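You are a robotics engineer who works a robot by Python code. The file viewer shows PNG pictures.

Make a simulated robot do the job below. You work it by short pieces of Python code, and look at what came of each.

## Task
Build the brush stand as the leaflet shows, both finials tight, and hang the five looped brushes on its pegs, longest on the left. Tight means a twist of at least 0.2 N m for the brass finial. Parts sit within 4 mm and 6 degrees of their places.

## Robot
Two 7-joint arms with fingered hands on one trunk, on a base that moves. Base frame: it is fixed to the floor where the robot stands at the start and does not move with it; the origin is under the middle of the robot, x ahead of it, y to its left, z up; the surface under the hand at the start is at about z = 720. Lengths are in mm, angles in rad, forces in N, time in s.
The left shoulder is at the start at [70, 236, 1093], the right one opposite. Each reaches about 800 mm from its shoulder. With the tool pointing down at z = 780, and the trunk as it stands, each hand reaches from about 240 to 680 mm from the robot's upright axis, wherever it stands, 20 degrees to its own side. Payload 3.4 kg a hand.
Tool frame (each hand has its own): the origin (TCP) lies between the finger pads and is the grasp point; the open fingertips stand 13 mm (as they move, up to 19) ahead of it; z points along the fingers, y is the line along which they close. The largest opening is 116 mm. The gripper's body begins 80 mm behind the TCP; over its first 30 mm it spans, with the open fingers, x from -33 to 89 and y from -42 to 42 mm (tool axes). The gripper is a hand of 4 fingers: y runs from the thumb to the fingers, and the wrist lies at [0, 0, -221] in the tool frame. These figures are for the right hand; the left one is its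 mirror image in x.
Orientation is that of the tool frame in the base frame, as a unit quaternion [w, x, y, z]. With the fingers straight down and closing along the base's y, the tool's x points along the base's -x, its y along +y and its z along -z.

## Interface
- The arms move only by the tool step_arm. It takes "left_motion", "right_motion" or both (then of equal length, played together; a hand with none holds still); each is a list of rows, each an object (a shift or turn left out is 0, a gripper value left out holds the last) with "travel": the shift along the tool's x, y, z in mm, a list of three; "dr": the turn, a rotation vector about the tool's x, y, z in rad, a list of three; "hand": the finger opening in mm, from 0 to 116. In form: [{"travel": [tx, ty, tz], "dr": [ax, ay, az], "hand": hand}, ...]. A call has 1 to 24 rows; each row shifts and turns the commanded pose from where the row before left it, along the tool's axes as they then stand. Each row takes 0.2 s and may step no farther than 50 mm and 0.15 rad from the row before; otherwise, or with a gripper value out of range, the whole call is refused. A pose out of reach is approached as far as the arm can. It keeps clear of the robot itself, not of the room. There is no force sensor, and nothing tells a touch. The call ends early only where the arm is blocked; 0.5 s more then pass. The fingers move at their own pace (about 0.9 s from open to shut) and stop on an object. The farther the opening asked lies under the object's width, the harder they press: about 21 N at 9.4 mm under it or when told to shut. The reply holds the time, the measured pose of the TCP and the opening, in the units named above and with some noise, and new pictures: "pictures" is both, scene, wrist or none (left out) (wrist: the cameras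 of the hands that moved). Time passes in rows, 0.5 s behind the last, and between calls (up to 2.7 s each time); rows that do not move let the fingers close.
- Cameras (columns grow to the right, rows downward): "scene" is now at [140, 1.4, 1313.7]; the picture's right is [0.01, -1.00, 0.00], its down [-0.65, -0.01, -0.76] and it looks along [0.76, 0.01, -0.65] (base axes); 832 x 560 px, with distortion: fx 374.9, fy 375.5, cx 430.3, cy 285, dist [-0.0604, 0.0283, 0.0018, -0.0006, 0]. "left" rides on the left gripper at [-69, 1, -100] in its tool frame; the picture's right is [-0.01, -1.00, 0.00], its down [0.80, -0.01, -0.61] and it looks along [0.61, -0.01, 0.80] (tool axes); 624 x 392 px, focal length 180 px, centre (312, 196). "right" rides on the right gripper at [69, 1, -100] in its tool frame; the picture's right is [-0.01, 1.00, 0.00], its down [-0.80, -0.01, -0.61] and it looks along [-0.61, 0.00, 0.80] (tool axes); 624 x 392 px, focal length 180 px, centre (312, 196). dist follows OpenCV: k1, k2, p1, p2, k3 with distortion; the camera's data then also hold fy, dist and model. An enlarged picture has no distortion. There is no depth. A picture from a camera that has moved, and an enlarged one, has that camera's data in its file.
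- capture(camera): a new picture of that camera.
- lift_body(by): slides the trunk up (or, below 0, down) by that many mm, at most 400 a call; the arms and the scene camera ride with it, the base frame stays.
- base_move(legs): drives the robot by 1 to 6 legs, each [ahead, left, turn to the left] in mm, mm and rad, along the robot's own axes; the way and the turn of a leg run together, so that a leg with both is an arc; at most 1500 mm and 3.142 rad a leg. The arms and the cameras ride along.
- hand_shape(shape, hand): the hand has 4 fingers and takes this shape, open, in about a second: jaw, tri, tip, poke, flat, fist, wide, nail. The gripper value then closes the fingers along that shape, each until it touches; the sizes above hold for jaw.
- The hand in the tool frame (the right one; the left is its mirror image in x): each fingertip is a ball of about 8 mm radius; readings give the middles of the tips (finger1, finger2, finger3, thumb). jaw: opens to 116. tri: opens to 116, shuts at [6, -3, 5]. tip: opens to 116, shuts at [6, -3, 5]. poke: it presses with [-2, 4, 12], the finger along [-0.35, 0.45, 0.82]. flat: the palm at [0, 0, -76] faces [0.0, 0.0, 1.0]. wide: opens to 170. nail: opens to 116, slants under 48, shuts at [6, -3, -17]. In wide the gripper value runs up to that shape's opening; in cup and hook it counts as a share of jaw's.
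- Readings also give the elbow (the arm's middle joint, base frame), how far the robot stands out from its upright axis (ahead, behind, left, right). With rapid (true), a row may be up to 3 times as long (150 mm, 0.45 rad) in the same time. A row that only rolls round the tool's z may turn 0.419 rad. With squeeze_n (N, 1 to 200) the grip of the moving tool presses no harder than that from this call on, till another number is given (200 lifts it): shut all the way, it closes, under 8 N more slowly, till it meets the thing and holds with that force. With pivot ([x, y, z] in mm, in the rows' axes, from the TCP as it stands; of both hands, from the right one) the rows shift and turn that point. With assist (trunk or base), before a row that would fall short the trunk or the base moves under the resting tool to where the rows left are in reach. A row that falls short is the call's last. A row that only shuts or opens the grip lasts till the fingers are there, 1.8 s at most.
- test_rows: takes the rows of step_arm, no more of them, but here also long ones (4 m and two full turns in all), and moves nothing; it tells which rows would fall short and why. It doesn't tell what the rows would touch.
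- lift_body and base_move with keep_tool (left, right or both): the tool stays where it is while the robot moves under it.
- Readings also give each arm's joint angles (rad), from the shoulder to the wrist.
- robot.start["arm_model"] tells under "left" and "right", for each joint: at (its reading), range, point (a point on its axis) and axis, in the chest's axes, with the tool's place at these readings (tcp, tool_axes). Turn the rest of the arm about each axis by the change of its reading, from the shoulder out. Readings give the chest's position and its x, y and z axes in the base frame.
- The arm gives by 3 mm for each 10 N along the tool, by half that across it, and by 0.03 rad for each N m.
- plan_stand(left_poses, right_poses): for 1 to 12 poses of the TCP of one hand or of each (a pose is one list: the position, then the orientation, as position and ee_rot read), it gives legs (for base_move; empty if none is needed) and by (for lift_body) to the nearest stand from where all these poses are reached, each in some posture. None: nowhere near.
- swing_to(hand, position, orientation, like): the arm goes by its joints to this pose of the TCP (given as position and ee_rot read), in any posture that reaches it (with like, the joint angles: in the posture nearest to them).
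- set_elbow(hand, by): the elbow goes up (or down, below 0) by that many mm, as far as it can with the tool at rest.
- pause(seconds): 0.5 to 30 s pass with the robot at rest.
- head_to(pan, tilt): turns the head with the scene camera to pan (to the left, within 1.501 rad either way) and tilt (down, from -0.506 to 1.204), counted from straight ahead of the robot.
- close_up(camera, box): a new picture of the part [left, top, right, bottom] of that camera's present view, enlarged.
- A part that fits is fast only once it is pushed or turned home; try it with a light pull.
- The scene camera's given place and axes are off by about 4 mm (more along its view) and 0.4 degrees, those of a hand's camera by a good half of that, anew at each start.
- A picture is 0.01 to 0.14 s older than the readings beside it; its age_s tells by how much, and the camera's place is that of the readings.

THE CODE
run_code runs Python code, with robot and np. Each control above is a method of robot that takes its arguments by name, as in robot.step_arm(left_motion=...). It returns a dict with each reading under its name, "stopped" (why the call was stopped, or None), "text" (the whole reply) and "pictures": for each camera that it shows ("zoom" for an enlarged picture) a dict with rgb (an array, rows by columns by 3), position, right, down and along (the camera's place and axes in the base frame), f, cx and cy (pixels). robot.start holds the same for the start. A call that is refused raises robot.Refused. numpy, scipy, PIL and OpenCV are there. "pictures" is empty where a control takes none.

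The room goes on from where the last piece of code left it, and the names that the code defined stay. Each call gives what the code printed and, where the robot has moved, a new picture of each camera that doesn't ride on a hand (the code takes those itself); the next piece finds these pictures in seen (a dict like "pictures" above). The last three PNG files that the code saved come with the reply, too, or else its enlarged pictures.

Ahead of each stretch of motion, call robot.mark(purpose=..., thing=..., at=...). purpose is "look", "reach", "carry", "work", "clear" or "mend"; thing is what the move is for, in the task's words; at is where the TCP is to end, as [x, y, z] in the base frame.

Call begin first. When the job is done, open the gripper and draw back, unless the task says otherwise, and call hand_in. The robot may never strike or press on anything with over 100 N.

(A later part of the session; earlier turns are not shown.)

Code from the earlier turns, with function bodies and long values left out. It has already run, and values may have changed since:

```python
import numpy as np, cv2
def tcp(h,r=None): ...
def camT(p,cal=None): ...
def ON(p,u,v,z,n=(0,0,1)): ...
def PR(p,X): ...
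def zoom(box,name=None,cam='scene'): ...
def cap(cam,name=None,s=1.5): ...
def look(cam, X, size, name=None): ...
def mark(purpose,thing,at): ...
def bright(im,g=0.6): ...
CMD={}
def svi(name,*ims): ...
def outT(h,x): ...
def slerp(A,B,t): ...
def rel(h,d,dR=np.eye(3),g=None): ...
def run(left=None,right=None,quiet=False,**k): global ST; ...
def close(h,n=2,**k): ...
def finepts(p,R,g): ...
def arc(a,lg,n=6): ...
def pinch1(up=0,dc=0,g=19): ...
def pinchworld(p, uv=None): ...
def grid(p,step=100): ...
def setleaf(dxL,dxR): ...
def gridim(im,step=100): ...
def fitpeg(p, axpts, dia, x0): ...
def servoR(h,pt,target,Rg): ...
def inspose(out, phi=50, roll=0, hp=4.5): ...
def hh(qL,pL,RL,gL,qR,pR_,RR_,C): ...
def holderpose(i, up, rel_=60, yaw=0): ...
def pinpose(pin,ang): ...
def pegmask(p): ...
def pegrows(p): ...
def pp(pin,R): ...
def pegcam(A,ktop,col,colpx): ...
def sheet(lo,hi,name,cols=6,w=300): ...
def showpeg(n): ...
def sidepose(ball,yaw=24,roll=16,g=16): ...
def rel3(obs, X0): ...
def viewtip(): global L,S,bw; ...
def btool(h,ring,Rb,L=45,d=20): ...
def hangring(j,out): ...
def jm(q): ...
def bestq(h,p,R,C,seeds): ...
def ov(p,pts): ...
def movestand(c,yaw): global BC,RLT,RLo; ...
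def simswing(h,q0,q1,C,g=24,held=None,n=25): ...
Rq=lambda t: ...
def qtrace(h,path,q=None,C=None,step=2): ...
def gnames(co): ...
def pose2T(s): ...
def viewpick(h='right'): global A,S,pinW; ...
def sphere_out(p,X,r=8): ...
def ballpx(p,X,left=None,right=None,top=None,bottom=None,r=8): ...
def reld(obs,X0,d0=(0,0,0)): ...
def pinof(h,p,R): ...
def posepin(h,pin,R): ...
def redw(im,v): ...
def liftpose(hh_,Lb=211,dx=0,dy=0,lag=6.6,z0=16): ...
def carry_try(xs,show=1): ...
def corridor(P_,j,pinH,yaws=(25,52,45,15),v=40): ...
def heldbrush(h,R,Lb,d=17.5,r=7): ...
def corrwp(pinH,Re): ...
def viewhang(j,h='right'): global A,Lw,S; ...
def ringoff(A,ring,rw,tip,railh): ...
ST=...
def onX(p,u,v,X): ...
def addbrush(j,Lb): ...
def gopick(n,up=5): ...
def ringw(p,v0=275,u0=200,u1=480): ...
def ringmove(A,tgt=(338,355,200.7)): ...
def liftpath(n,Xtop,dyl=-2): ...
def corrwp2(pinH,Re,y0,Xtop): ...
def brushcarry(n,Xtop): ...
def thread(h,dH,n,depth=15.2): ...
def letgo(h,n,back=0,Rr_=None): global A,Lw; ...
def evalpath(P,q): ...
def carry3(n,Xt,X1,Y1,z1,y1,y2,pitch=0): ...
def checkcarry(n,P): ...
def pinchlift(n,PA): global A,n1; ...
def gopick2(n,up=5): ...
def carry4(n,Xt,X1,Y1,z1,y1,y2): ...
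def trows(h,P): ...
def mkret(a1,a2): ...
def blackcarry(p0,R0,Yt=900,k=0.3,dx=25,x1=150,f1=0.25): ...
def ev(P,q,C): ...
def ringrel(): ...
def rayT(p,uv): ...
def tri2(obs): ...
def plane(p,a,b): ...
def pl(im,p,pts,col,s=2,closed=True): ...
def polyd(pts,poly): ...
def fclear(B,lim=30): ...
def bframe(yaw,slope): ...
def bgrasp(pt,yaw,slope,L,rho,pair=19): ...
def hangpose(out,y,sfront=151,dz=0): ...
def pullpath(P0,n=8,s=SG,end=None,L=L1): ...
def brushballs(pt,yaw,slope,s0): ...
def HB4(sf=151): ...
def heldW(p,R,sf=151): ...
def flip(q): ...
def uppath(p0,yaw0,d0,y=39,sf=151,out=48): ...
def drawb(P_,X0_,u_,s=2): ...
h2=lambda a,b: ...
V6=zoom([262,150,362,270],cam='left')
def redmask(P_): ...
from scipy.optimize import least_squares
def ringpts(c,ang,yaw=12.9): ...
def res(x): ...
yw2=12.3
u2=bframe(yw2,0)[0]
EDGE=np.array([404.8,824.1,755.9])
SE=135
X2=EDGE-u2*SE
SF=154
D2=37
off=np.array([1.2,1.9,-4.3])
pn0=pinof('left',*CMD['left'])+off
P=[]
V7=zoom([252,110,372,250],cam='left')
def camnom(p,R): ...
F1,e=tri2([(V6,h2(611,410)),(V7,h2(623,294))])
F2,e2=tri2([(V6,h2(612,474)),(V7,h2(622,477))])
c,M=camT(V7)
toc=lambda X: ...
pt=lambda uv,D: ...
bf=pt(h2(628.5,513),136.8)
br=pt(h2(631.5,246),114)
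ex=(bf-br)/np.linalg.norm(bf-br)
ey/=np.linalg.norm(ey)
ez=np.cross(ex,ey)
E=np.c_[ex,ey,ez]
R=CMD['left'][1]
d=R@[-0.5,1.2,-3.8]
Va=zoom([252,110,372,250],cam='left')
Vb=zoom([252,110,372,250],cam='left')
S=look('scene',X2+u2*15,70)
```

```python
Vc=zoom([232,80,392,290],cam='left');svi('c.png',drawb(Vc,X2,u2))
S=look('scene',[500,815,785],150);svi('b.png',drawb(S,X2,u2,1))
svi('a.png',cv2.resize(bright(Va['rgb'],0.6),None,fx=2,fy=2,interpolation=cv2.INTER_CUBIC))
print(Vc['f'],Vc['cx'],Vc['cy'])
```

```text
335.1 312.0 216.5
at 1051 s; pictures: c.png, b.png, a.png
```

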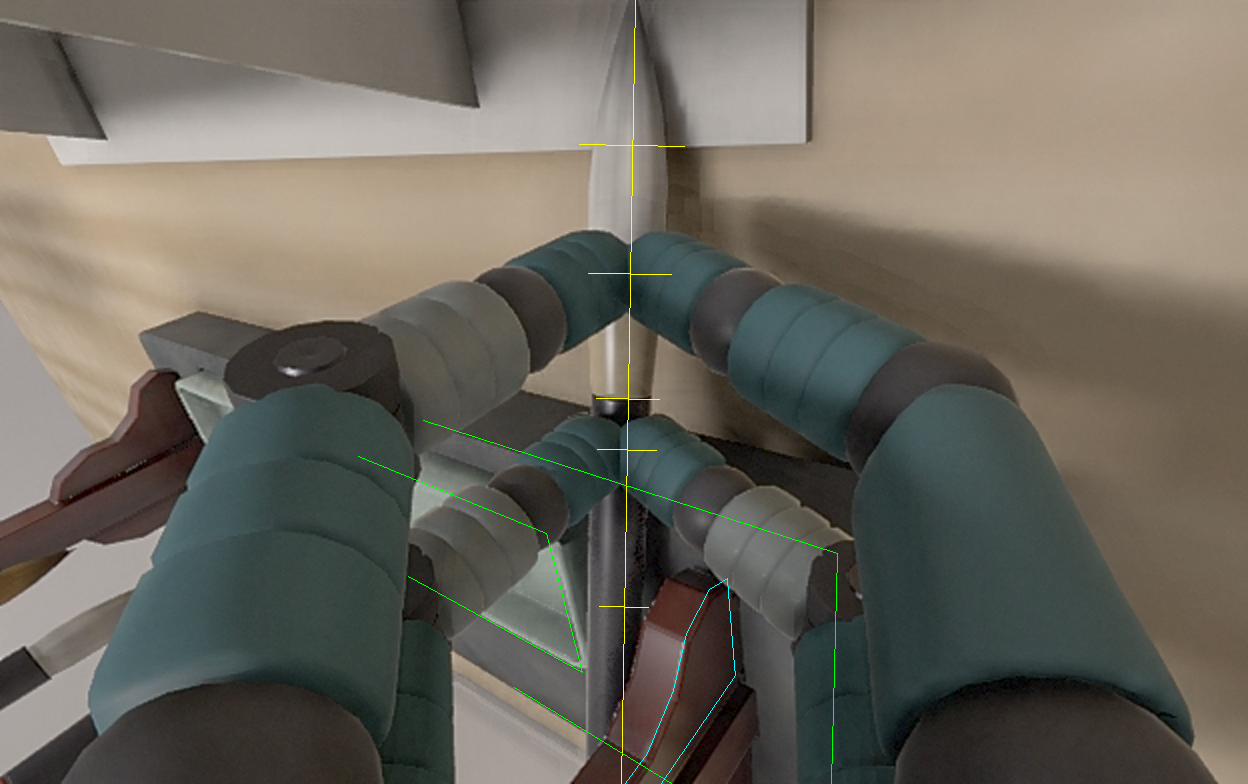

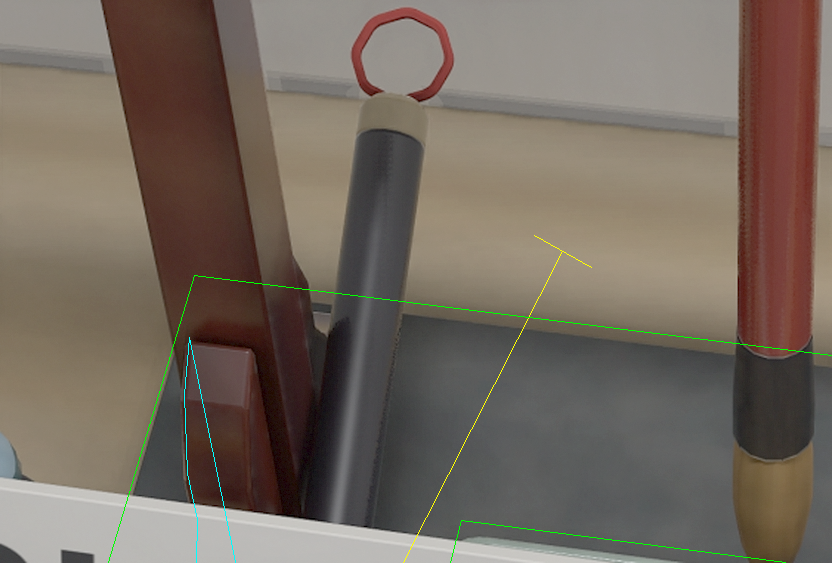

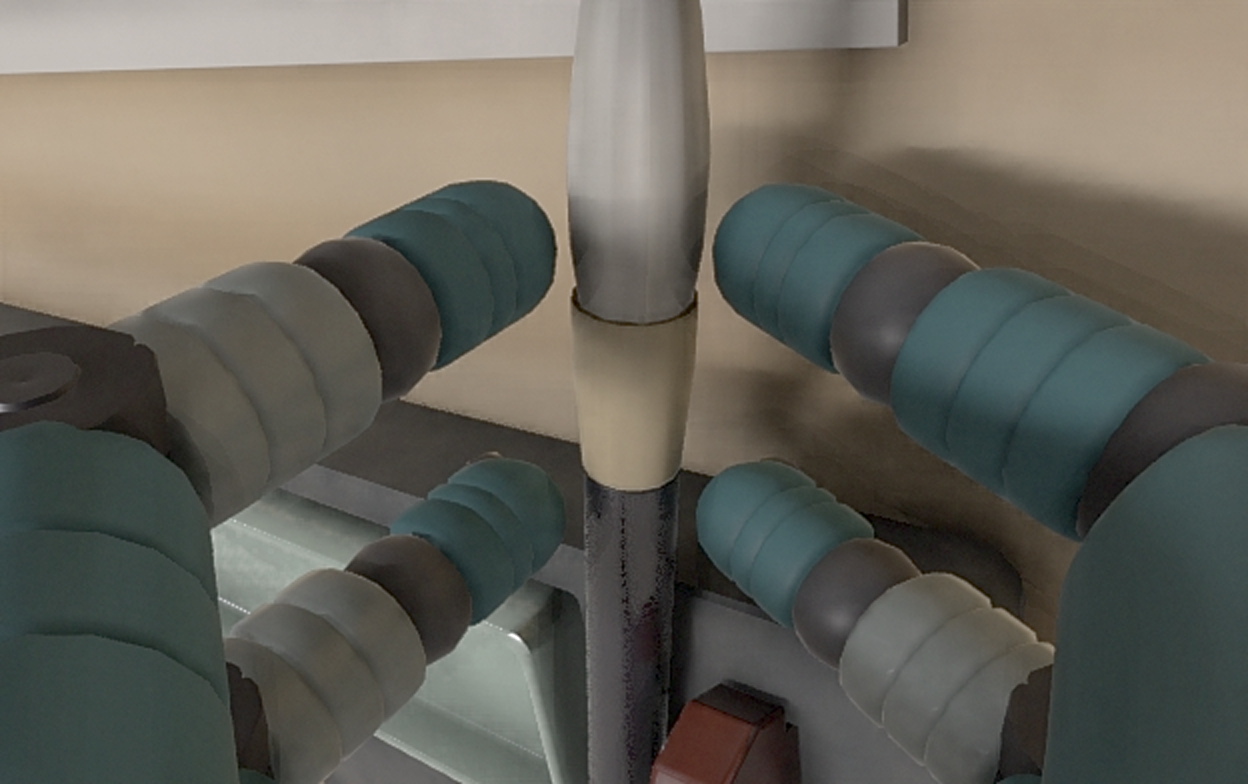

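```python
Rw=cap('right');print(PR(Rw,np.array([[370,832,756.]])),camT(Rw)[0])
VR=look('right',[375,830,755],170);svi('a.png',drawb(VR,X2,u2));svi('b.png',bright(Rw['rgb'],0.6))
```

```text
[[565.26 180.78]] [ 269.26  333.92 1001.65]
at 1051 s; pictures: a.png, b.png
```

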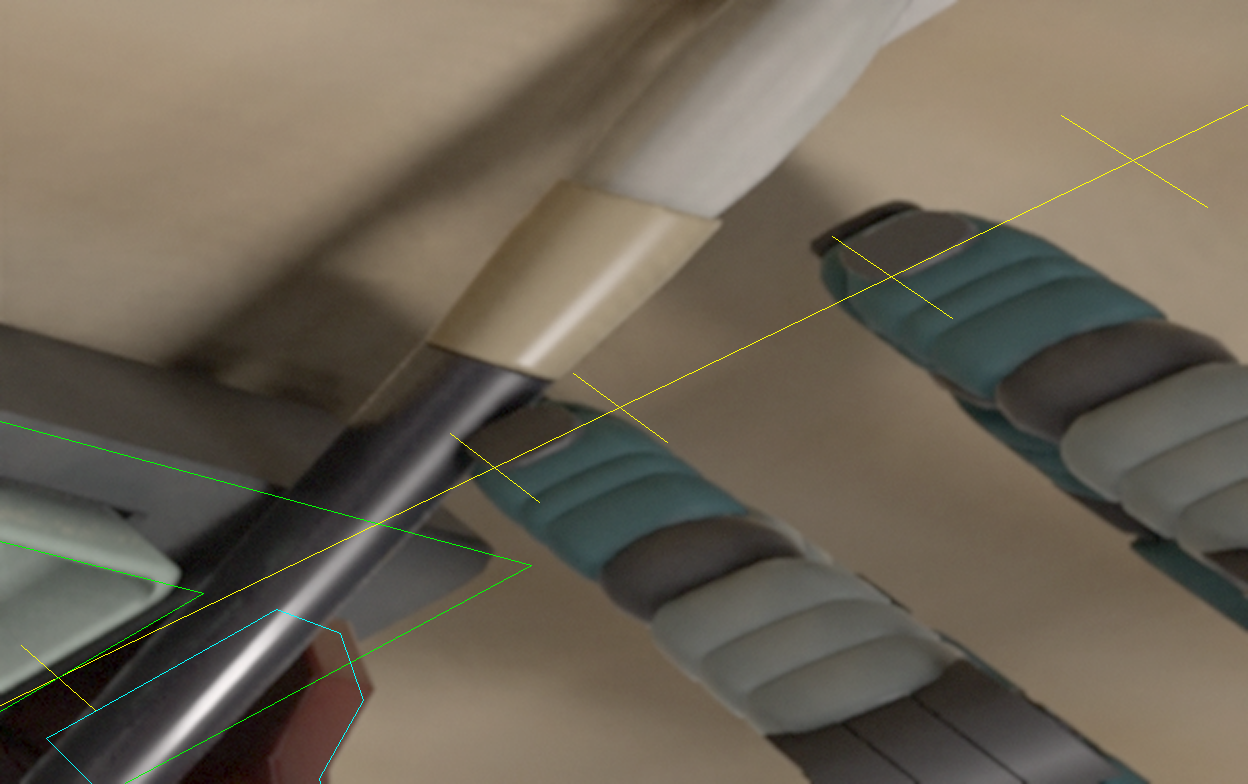

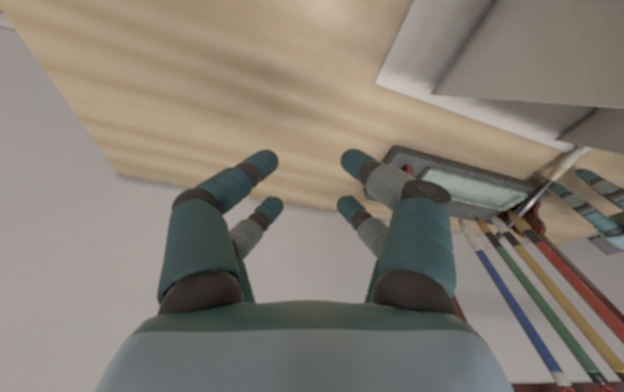

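```python
mark('mend','black brush',CMD['left'][0]+[0,3,14])
run(left=[rel('left',[0,0.5,2]),rel('left',[0,1,5]),rel('left',[0,1.5,8]),rel('left',[0,2,11],g=14),rel('left',[0,3,14],g=30),rel('left',[0,3,14],g=30)],squeeze_n=5)
def views(X,uu,s=165):
    global VR,Vc,S
    VR=look('right',X+uu*s,170);Vc=zoom([232,80,392,290],cam='left');S=look('scene',X+uu*35,130)
    svi('a.png',drawb(VR,X,uu));svi('c.png',drawb(Vc,X,uu));svi('b.png',drawb(S,X,uu,1));print(pinof('left',*tcp('left')),ST['left_fingertips'])
views(X2,u2)
```

```text
left at [369.81 839.49 777.4 ] off cmd [ 2.94  2.03 -4.31] mrad [8.2  3.14 1.44] gap 30.8 q [1.15, 0.67, -1.54, 1.28, 1.99, -1.15, -1.52] elbow [ 128.9  1083.13 1055.1 ]
[387.77 832.73 773.53] [[-18.9, 23.2, 4.7], [18.5, 22.9, 4.9], [18.8, -23.6, 4.0], [-18.0, -22.4, 4.8]]
at 1053 s; pictures: scene, a.png, c.png, b.png
```

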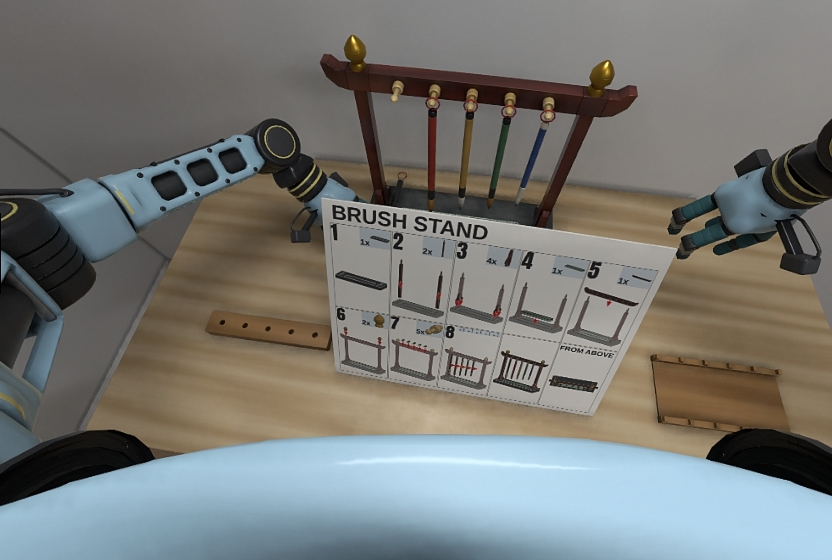

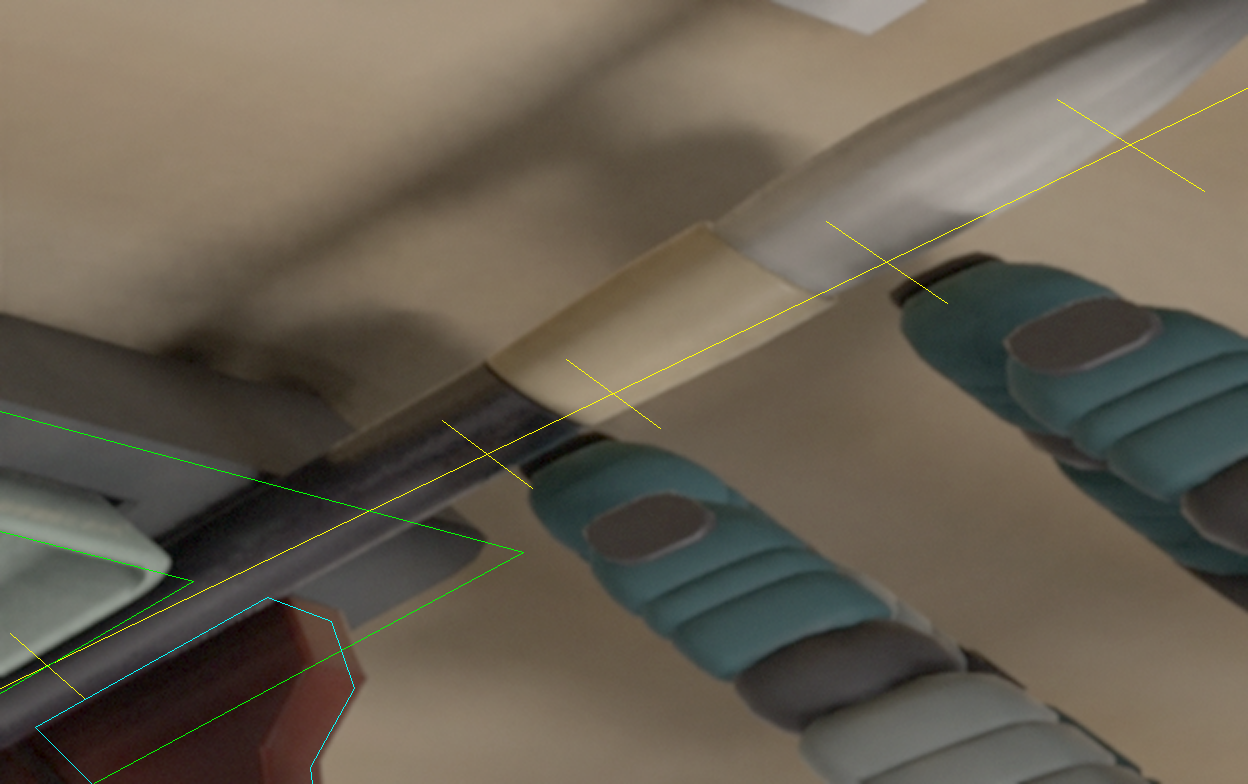

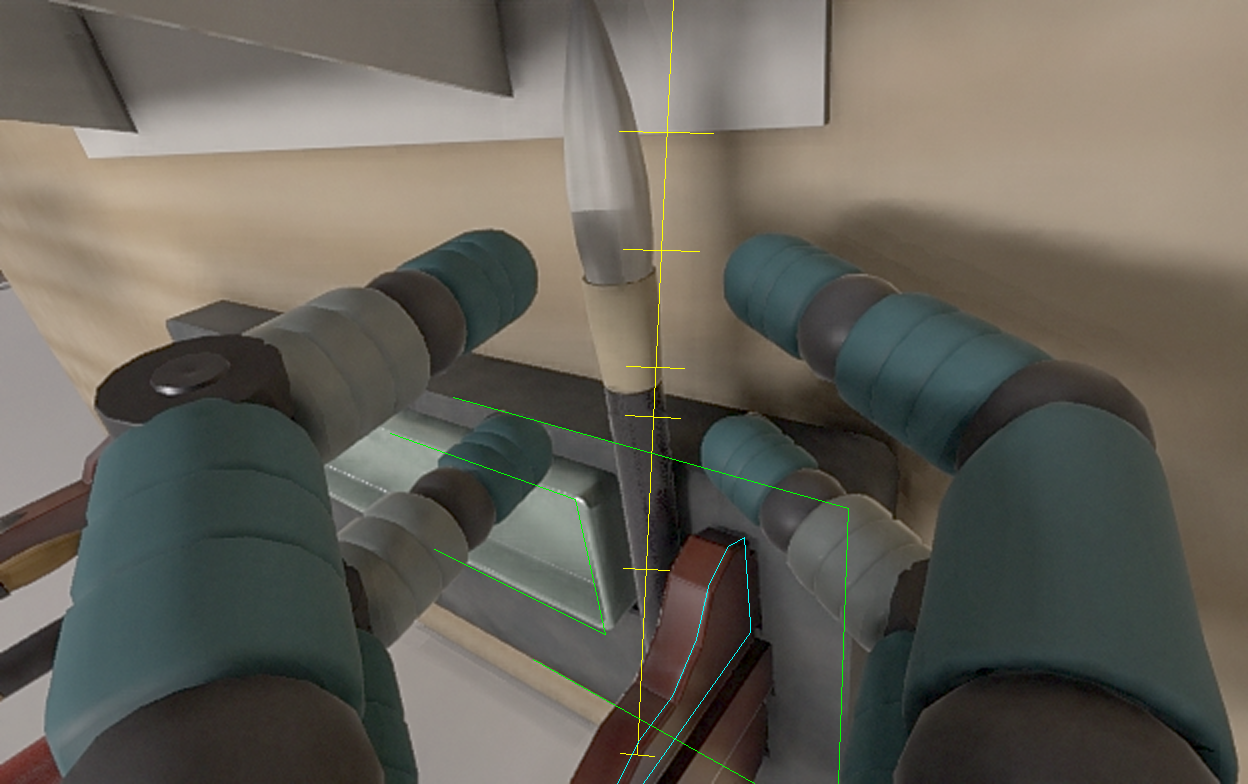

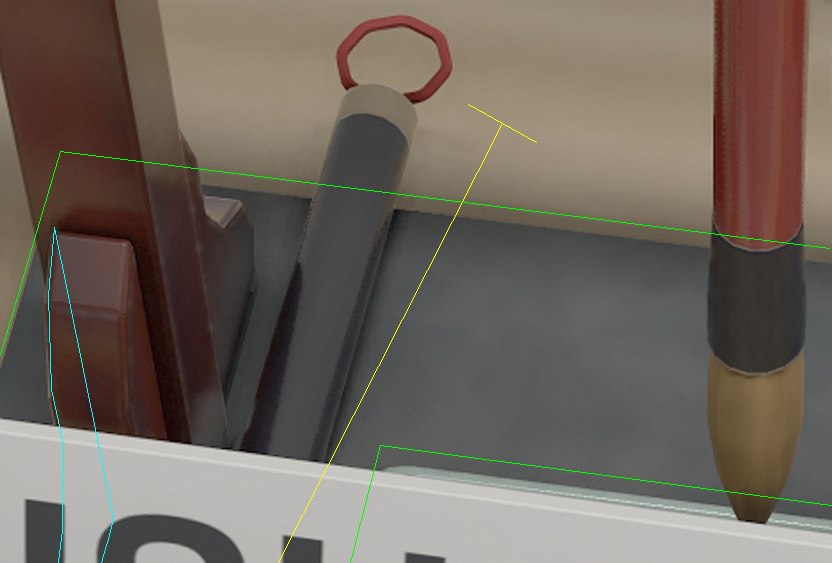

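```python
S=look('scene',[545,815,756],70)
m=redmask(S);m[:,680:]=False;m[:,:200]=False;ys,xs=np.nonzero(m);px=np.c_[xs,ys][::5];print(xs.min(),xs.max(),ys.min(),ys.max())
def res(x): 
    q=PR(S,ringpts(np.array([x[0],x[1],755.9]),x[2],3.5));return np.min(np.linalg.norm(px[:,None]-q[None],axis=2),axis=1)
r=least_squares(res,[548,814,0],x_scale=[1,1,5]);print('ring',r.x)
for nm,a,b in(('ferrule end',(619,275),(771,262)),('ferrule start',(633,385),(536,395))):
    print(nm,tri2([(Vc,h2(*a)),(VR,h2(*b))]),ON(Vc,*h2(*a),755.9),ON(Vc,*h2(*a),758),ON(VR,*h2(*b),755.9))
tips=np.array([outT('left',np.array(t,float)) for t in ST['left_fingertips']])
im=cv2.resize(bright(VR['rgb'],0.6),None,fx=2,fy=2,interpolation=cv2.INTER_CUBIC)
for t in tips:
    cv2.polylines(im,[((sphere_out(VR,t)+0.5)*2-0.5).round().astype(np.int32)],True,(255,255,0),1)
svi('a.png',im);print(PR(VR,tips)*2)
im=cv2.resize(bright(Vc['rgb'],0.6),None,fx=2,fy=2,interpolation=cv2.INTER_CUBIC)
for t in tips:
    cv2.polylines(im,[((sphere_out(Vc,t)+0.5)*2-0.5).round().astype(np.int32)],True,(255,255,0),1)
svi('c.png',im)
```

```text
200 488 212 560
ring [546.12 815.6    6.41]
ferrule end (array([355.99, 824.06, 755.02]), [0.8, 0.8]) [356.53 824.58 755.9 ] [355.72 826.36 758.  ] [354.81 821.73 755.9 ]
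ferrule start (array([380.89, 823.19, 755.29]), [1.2, 1.2]) [381.89 823.28 755.9 ] [380.56 825.08 758.  ] [379.33 820.74 755.9 ]
[[1123.12  386.08]
 [ 683.29  574.49]
 [ 617.84  517.08]
 [ 997.11  340.62]]
at 1053 s; pictures: a.png, c.png
```

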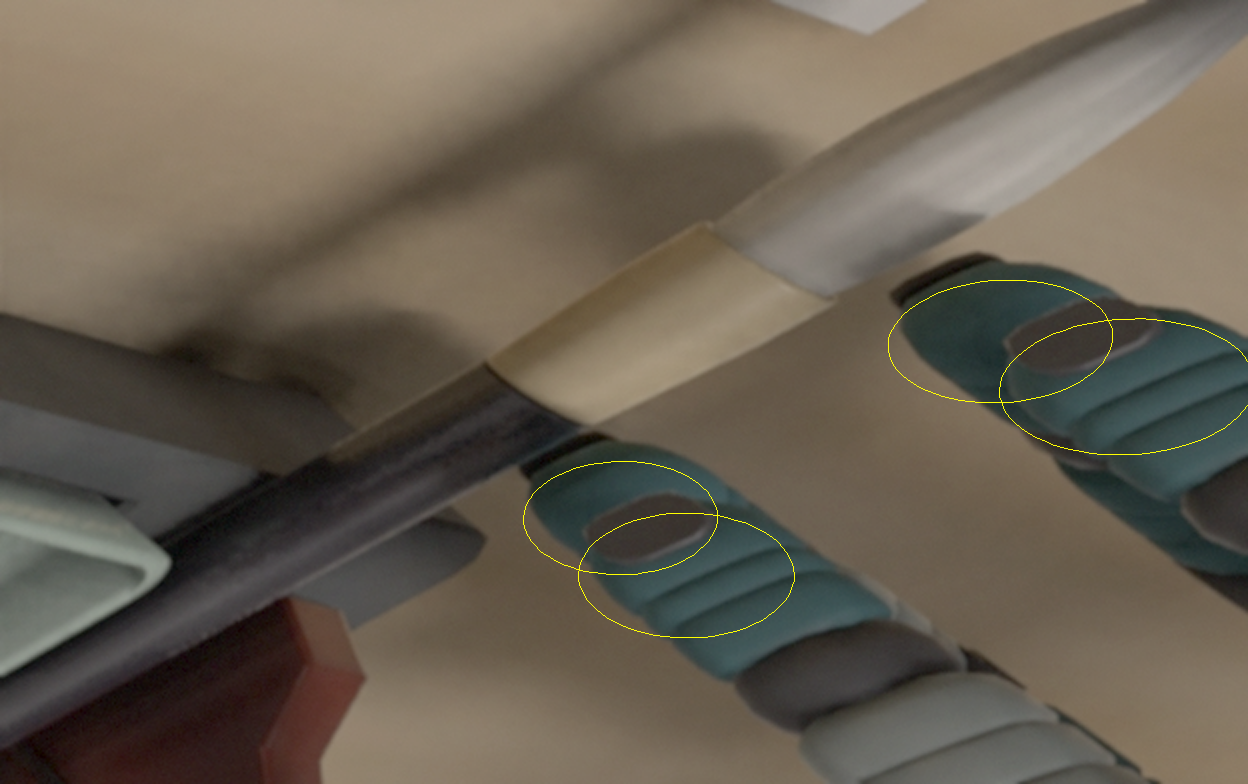

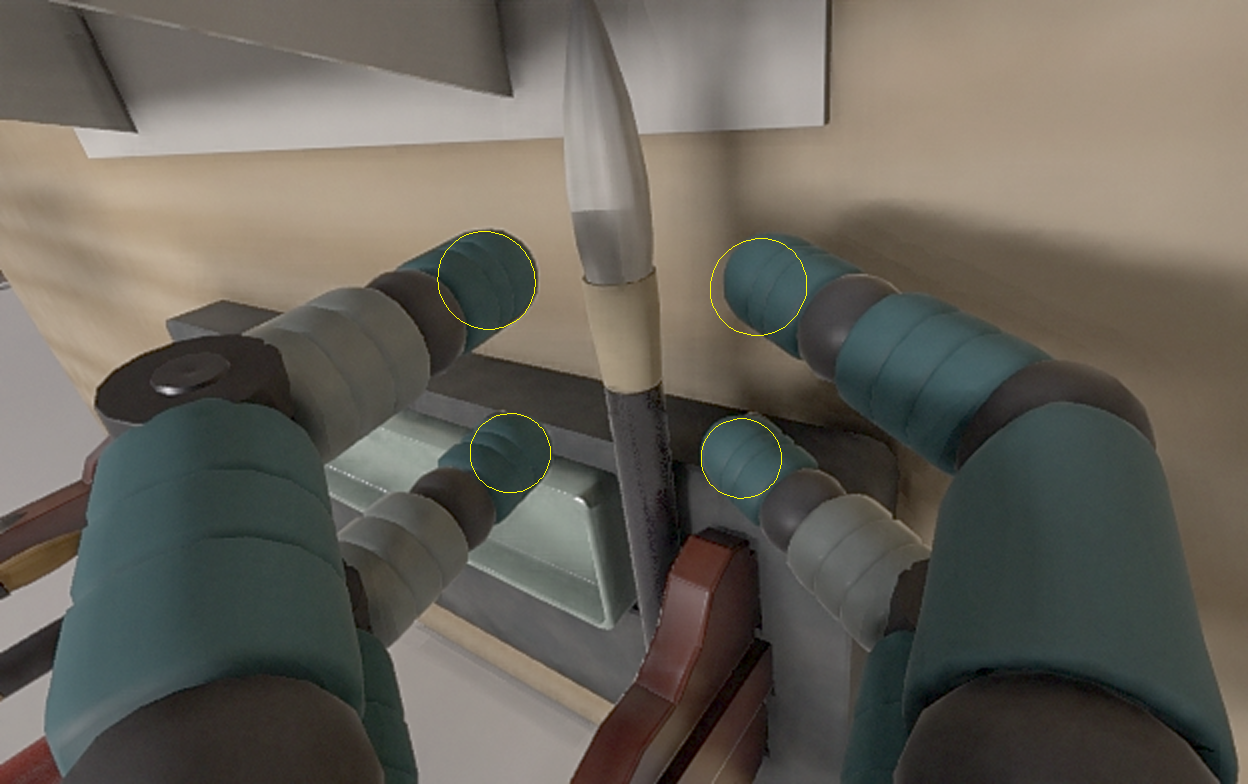

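```python
m=redmask(S);m[:,560:]=False;m[:,:320]=False;m[380:]=False;ys,xs=np.nonzero(m);px=np.c_[xs,ys][::4];print(xs.min(),xs.max(),ys.min(),ys.max())
r=least_squares(res,[548,814,0],x_scale=[1,1,5]);print('ring',r.x,np.sqrt(np.mean(r.fun**2)))
im=bright(S['rgb'],0.65).copy();pl(im,S,ringpts(np.r_[r.x[:2],755.9],r.x[2],3.5),(255,255,0),s=1);svi('b.png',im)
F1,e=tri2([(Vc,h2(619+1,275+3)),(VR,h2(771-8,262+19))]);F2,e2=tri2([(Vc,h2(633,385+3)),(VR,h2(536-8,395+19))]);print(F1,e,F2,e2)
Tp=ON(Vc,*h2(587,2),F1[2]);print('tuft at top edge',Tp,np.degrees(np.arctan2(Tp[1]-F2[1],F2[0]-Tp[0])),np.degrees(np.arctan2(F1[1]-1.3-r.x[1],r.x[0]-F1[0])))
for sf in(157,161,167):
  for y in(36,39):
    p,R=hangpose(18,y,sf,dz=-4);print(sf,y,fclear(finepts(p,R,22),30),fclear(finepts(*hangpose(48,y,sf),12),30))
```

```text
350 488 212 317
ring [547.44 814.89  -2.33] 4.2904087348703595
[357.24 824.69 755.91] [0.1, 0.1] [382.24 823.48 756.23] [0.2, 0.2]
tuft at top edge [309.63 827.58 755.91] 3.2270951634466396 2.5587277023677055
157 36 {'table': 21.2, 'postL': 11.4, 'plate': 20.3, 'hung1': 16.7, 'bracket': 6.7} {'leaf': 20.3, 'table': 25.2, 'plate': 23.7}
157 39 {'table': 21.2, 'postL': 9.9, 'brLb': 28.6, 'plate': 21.6, 'hung1': 17.4, 'bracket': 5.0} {'leaf': 29.4, 'table': 25.2, 'plate': 24.2}
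161 36 {'table': 17.2, 'postL': 11.4, 'brLb': 30.0, 'plate': 16.4, 'hung1': 16.7, 'bracket': 5.2} {'leaf': 21.6, 'table': 21.2, 'plate': 19.7}
161 39 {'table': 17.2, 'postL': 9.9, 'brLb': 28.6, 'plate': 17.9, 'hung1': 17.4, 'bracket': 3.2} {'table': 21.2, 'plate': 20.3}
167 36 {'table': 11.2, 'postL': 11.4, 'brLb': 30.0, 'plate': 10.5, 'hung1': 16.7, 'bracket': 3.1} {'leaf': 23.6, 'table': 15.2, 'plate': 13.7}
167 39 {'table': 11.2, 'postL': 9.9, 'brLb': 28.6, 'plate': 12.3, 'hung1': 17.4, 'bracket': 0.9} {'table': 15.2, 'plate': 14.4}
at 1053 s; pictures: b.png
```

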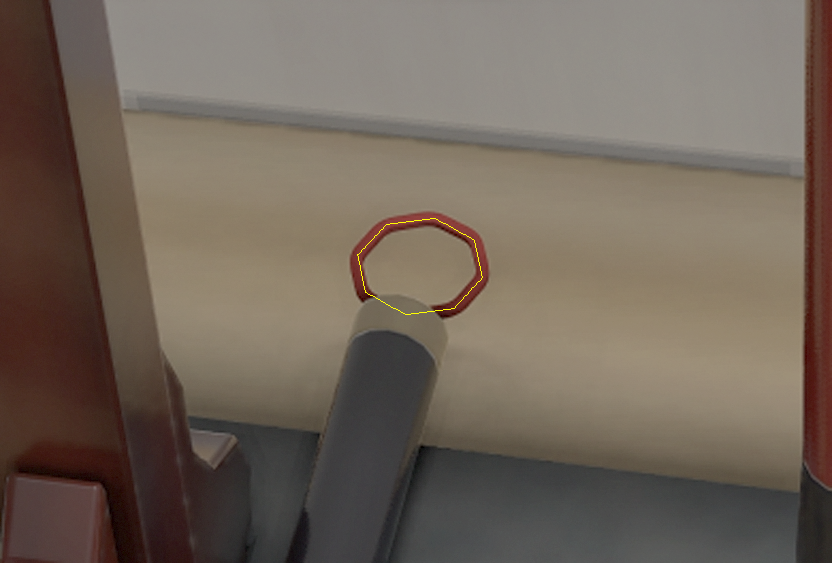

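```python
yw2=2.9;u2=bframe(yw2,0)[0];X2=np.array([357.2,824.7,755.9])-u2*188.6;SF=159;D2=34
G2=bgrasp(X2+u2*SF,yw2,0,0,D2);off=np.array([2.3,1.9,-4.9]);p0,R0=CMD['left'];pe=G2[0]+G2[1][:,2]*0.8-off
P=[(p0+(pe-p0)*np.array(f),slerp(R0,G2[1],t),g) for f,t,g in(((0.6,0.5,0.15),0.5,30),((1,0.85,0.55),0.95,29),((1,1,0.9),1,28),((1,1,1),1,27))]
bb=brushballs(X2,yw2,0,0)
for p,R,g in P:
    B=finepts(p+off,R,g);print(fclear(B,15),round((np.linalg.norm(B[:,None,:3]-bb[None,:,:3],axis=2)-B[:,None,3]-bb[None,:,3]).min(),1))
mark('mend','black brush',pe)
run(left=P)
def sideview(X,uu,s=175):
    global VR,Vc
    VR=look('right',X+uu*s,120);Vc=zoom([252,110,372,250],cam='left')
    tips=np.array([outT('left',np.array(t,float)) for t in ST['left_fingertips']])
    im=drawb(VR,X,uu)
    for t in tips: cv2.polylines(im,[((sphere_out(VR,t)+0.5)*2-0.5).round().astype(np.int32)],True,(255,0,255),1)
    svi('a.png',im);svi('c.png',drawb(Vc,X,uu));print(pinof('left',*tcp('left')),X+uu*SF,ST['left_fingertips'],(PR(VR,tips)*2).round().tolist())
sideview(X2,u2)
```

```text
{'base': 9.3} 8.7
{'base': 9.1} 5.0
{'base': 8.9} 5.0
{'base': 8.9} 5.5
left at [367.21 827.42 761.  ] off cmd [ 1.62  2.98 -3.03] mrad [ 7.05  1.87 -2.03] gap 28.8 q [1.14, 0.7, -1.58, 1.4, 1.88, -0.98, -1.28] elbow [ 124.19 1089.95 1051.1 ]
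[386.04 823.82 757.04] [386.76 823.2  755.9 ] [[-19.2, 20.2, 3.9], [18.7, 21.7, 4.3], [18.8, -21.6, 3.4], [-18.3, -21.9, 4.3]] [[972.0, 270.0], [439.0, 558.0], [473.0, 476.0], [944.0, 202.0]]
at 1054 s; pictures: scene, a.png, c.png
```

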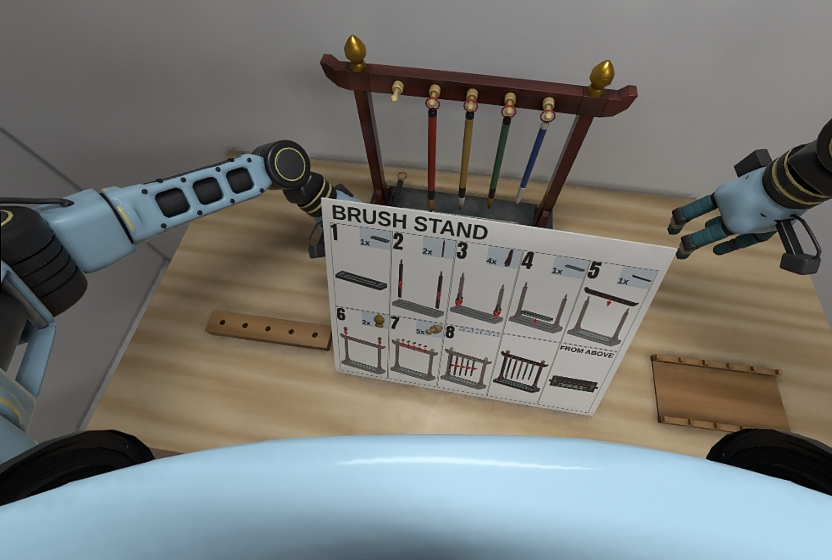

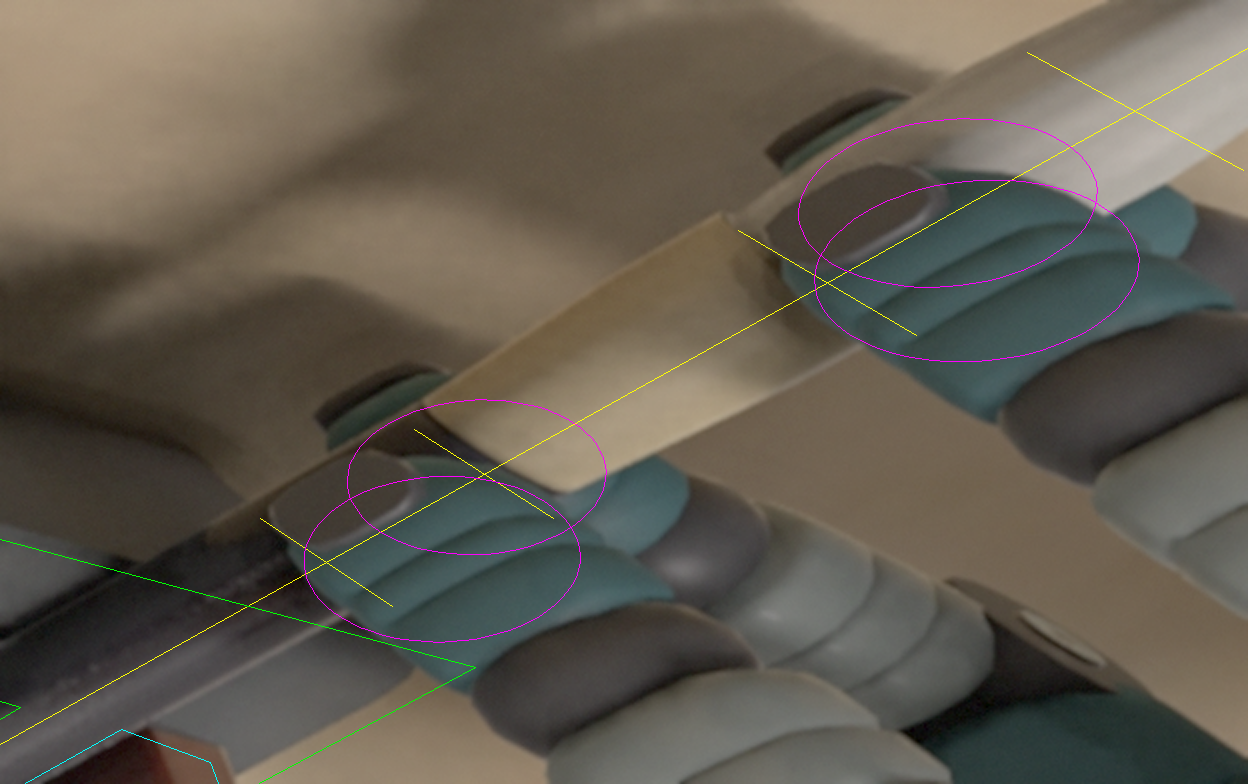

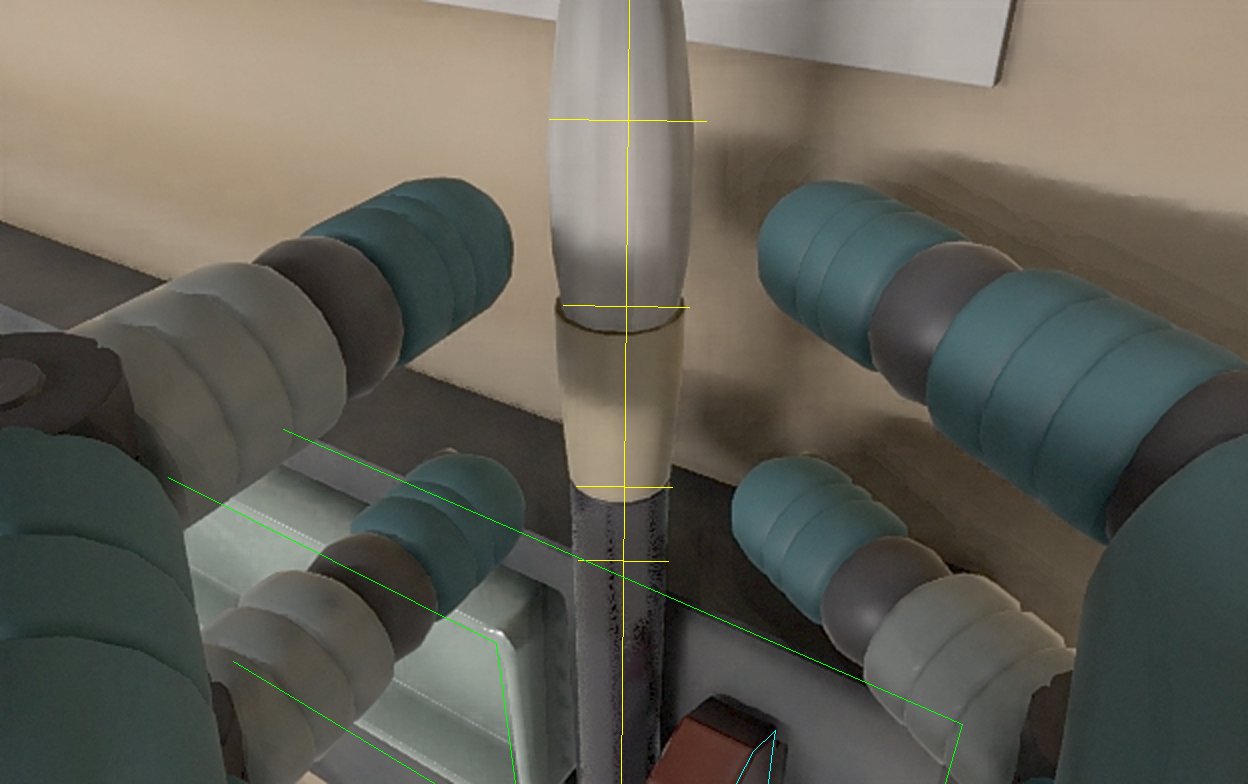

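```python
R=CMD['left'][1];d=R@[0,1.2,2.1]
mark('mend','black brush',CMD['left'][0]+d)
run(left=[rel('left',d,g=24),rel('left',d,g=23)],quiet=True)
sideview(X2,u2)
```

```text
[385.87 820.74 755.63] [386.76 823.2  755.9 ] [[-18.6, 18.0, 4.7], [18.6, 19.7, 4.0], [18.8, -18.5, 4.4], [-18.1, -19.2, 3.5]] [[914.0, 248.0], [411.0, 539.0], [430.0, 460.0], [918.0, 197.0]]
at 1055 s; pictures: scene, a.png, c.png
```

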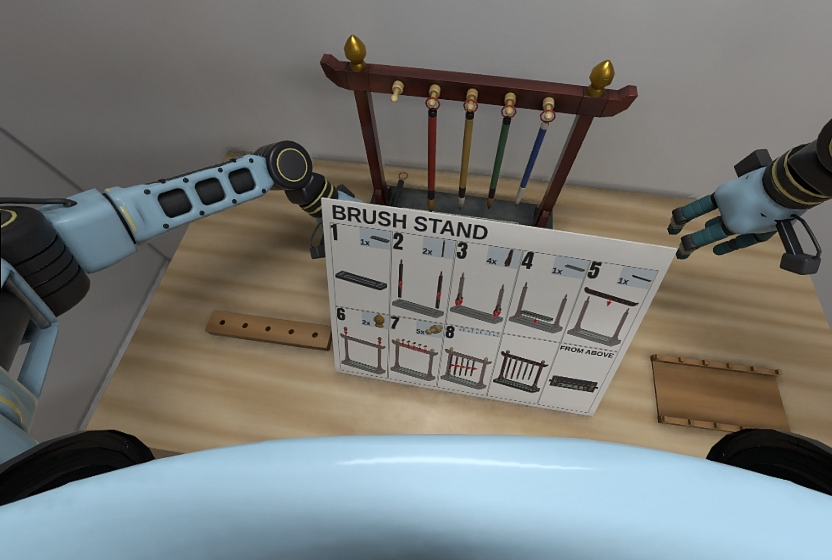

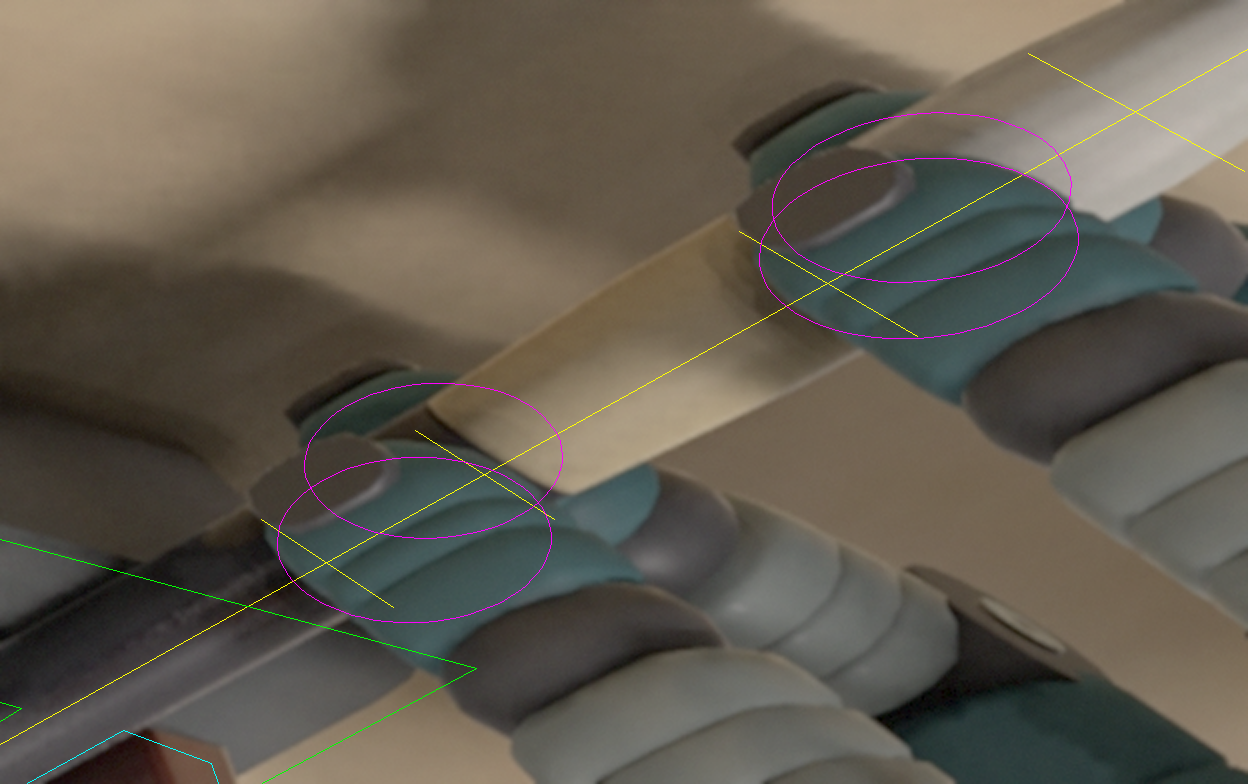

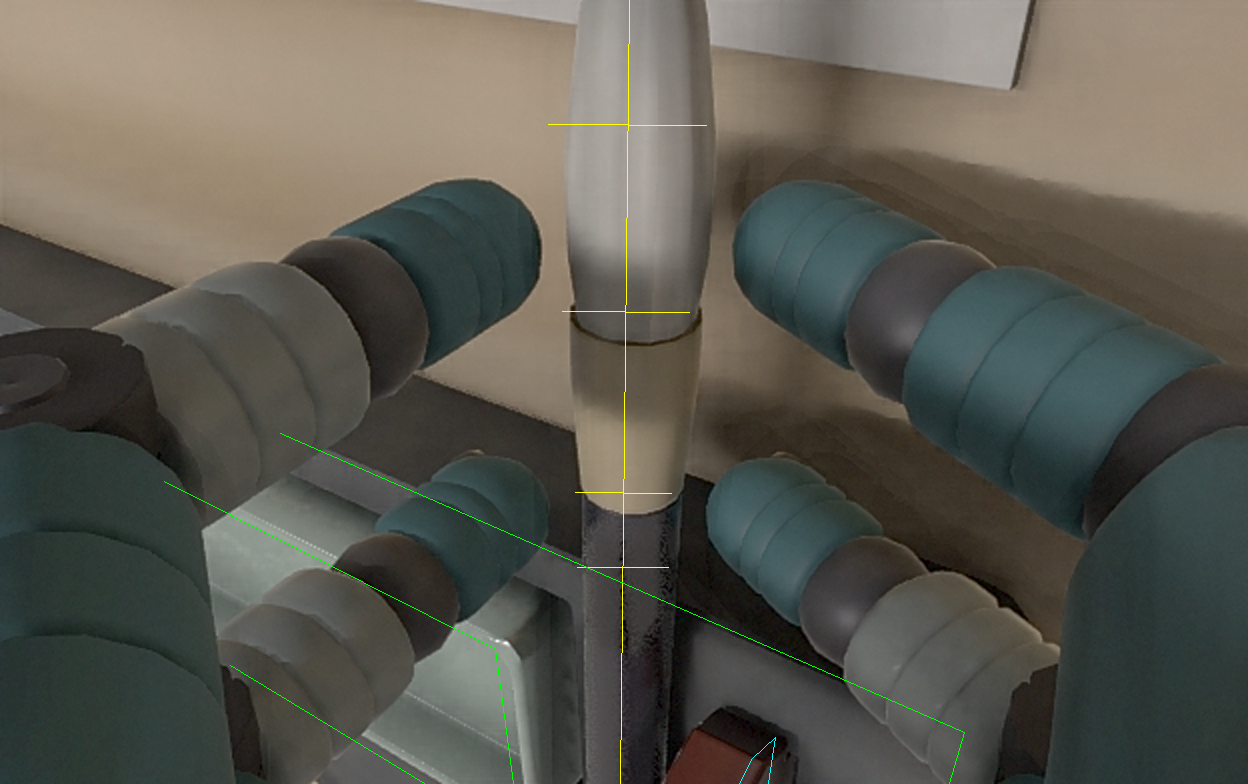

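```python
close('left',squeeze_n=6)
sideview(X2,u2)
S=look('scene',X2+u2*15,90);svi('b.png',drawb(S,X2,u2,1))
```

```text
left at [367.04 824.29 759.5 ] off cmd [ 1.55  2.01 -3.46] mrad [7.25 2.67 0.62] gap 10.5 q [1.13, 0.69, -1.58, 1.4, 1.87, -0.98, -1.28] elbow [ 122.6 1088.5 1051.2]
[385.87 820.74 755.53] [386.76 823.2  755.9 ] [[-18.8, 13.1, 4.6], [18.7, 13.0, 3.7], [19.0, -12.0, 3.4], [-18.3, -12.5, 3.5]] [[916.0, 237.0], [416.0, 527.0], [433.0, 480.0], [920.0, 205.0]]
at 1057 s; pictures: scene, a.png, c.png, b.png
```

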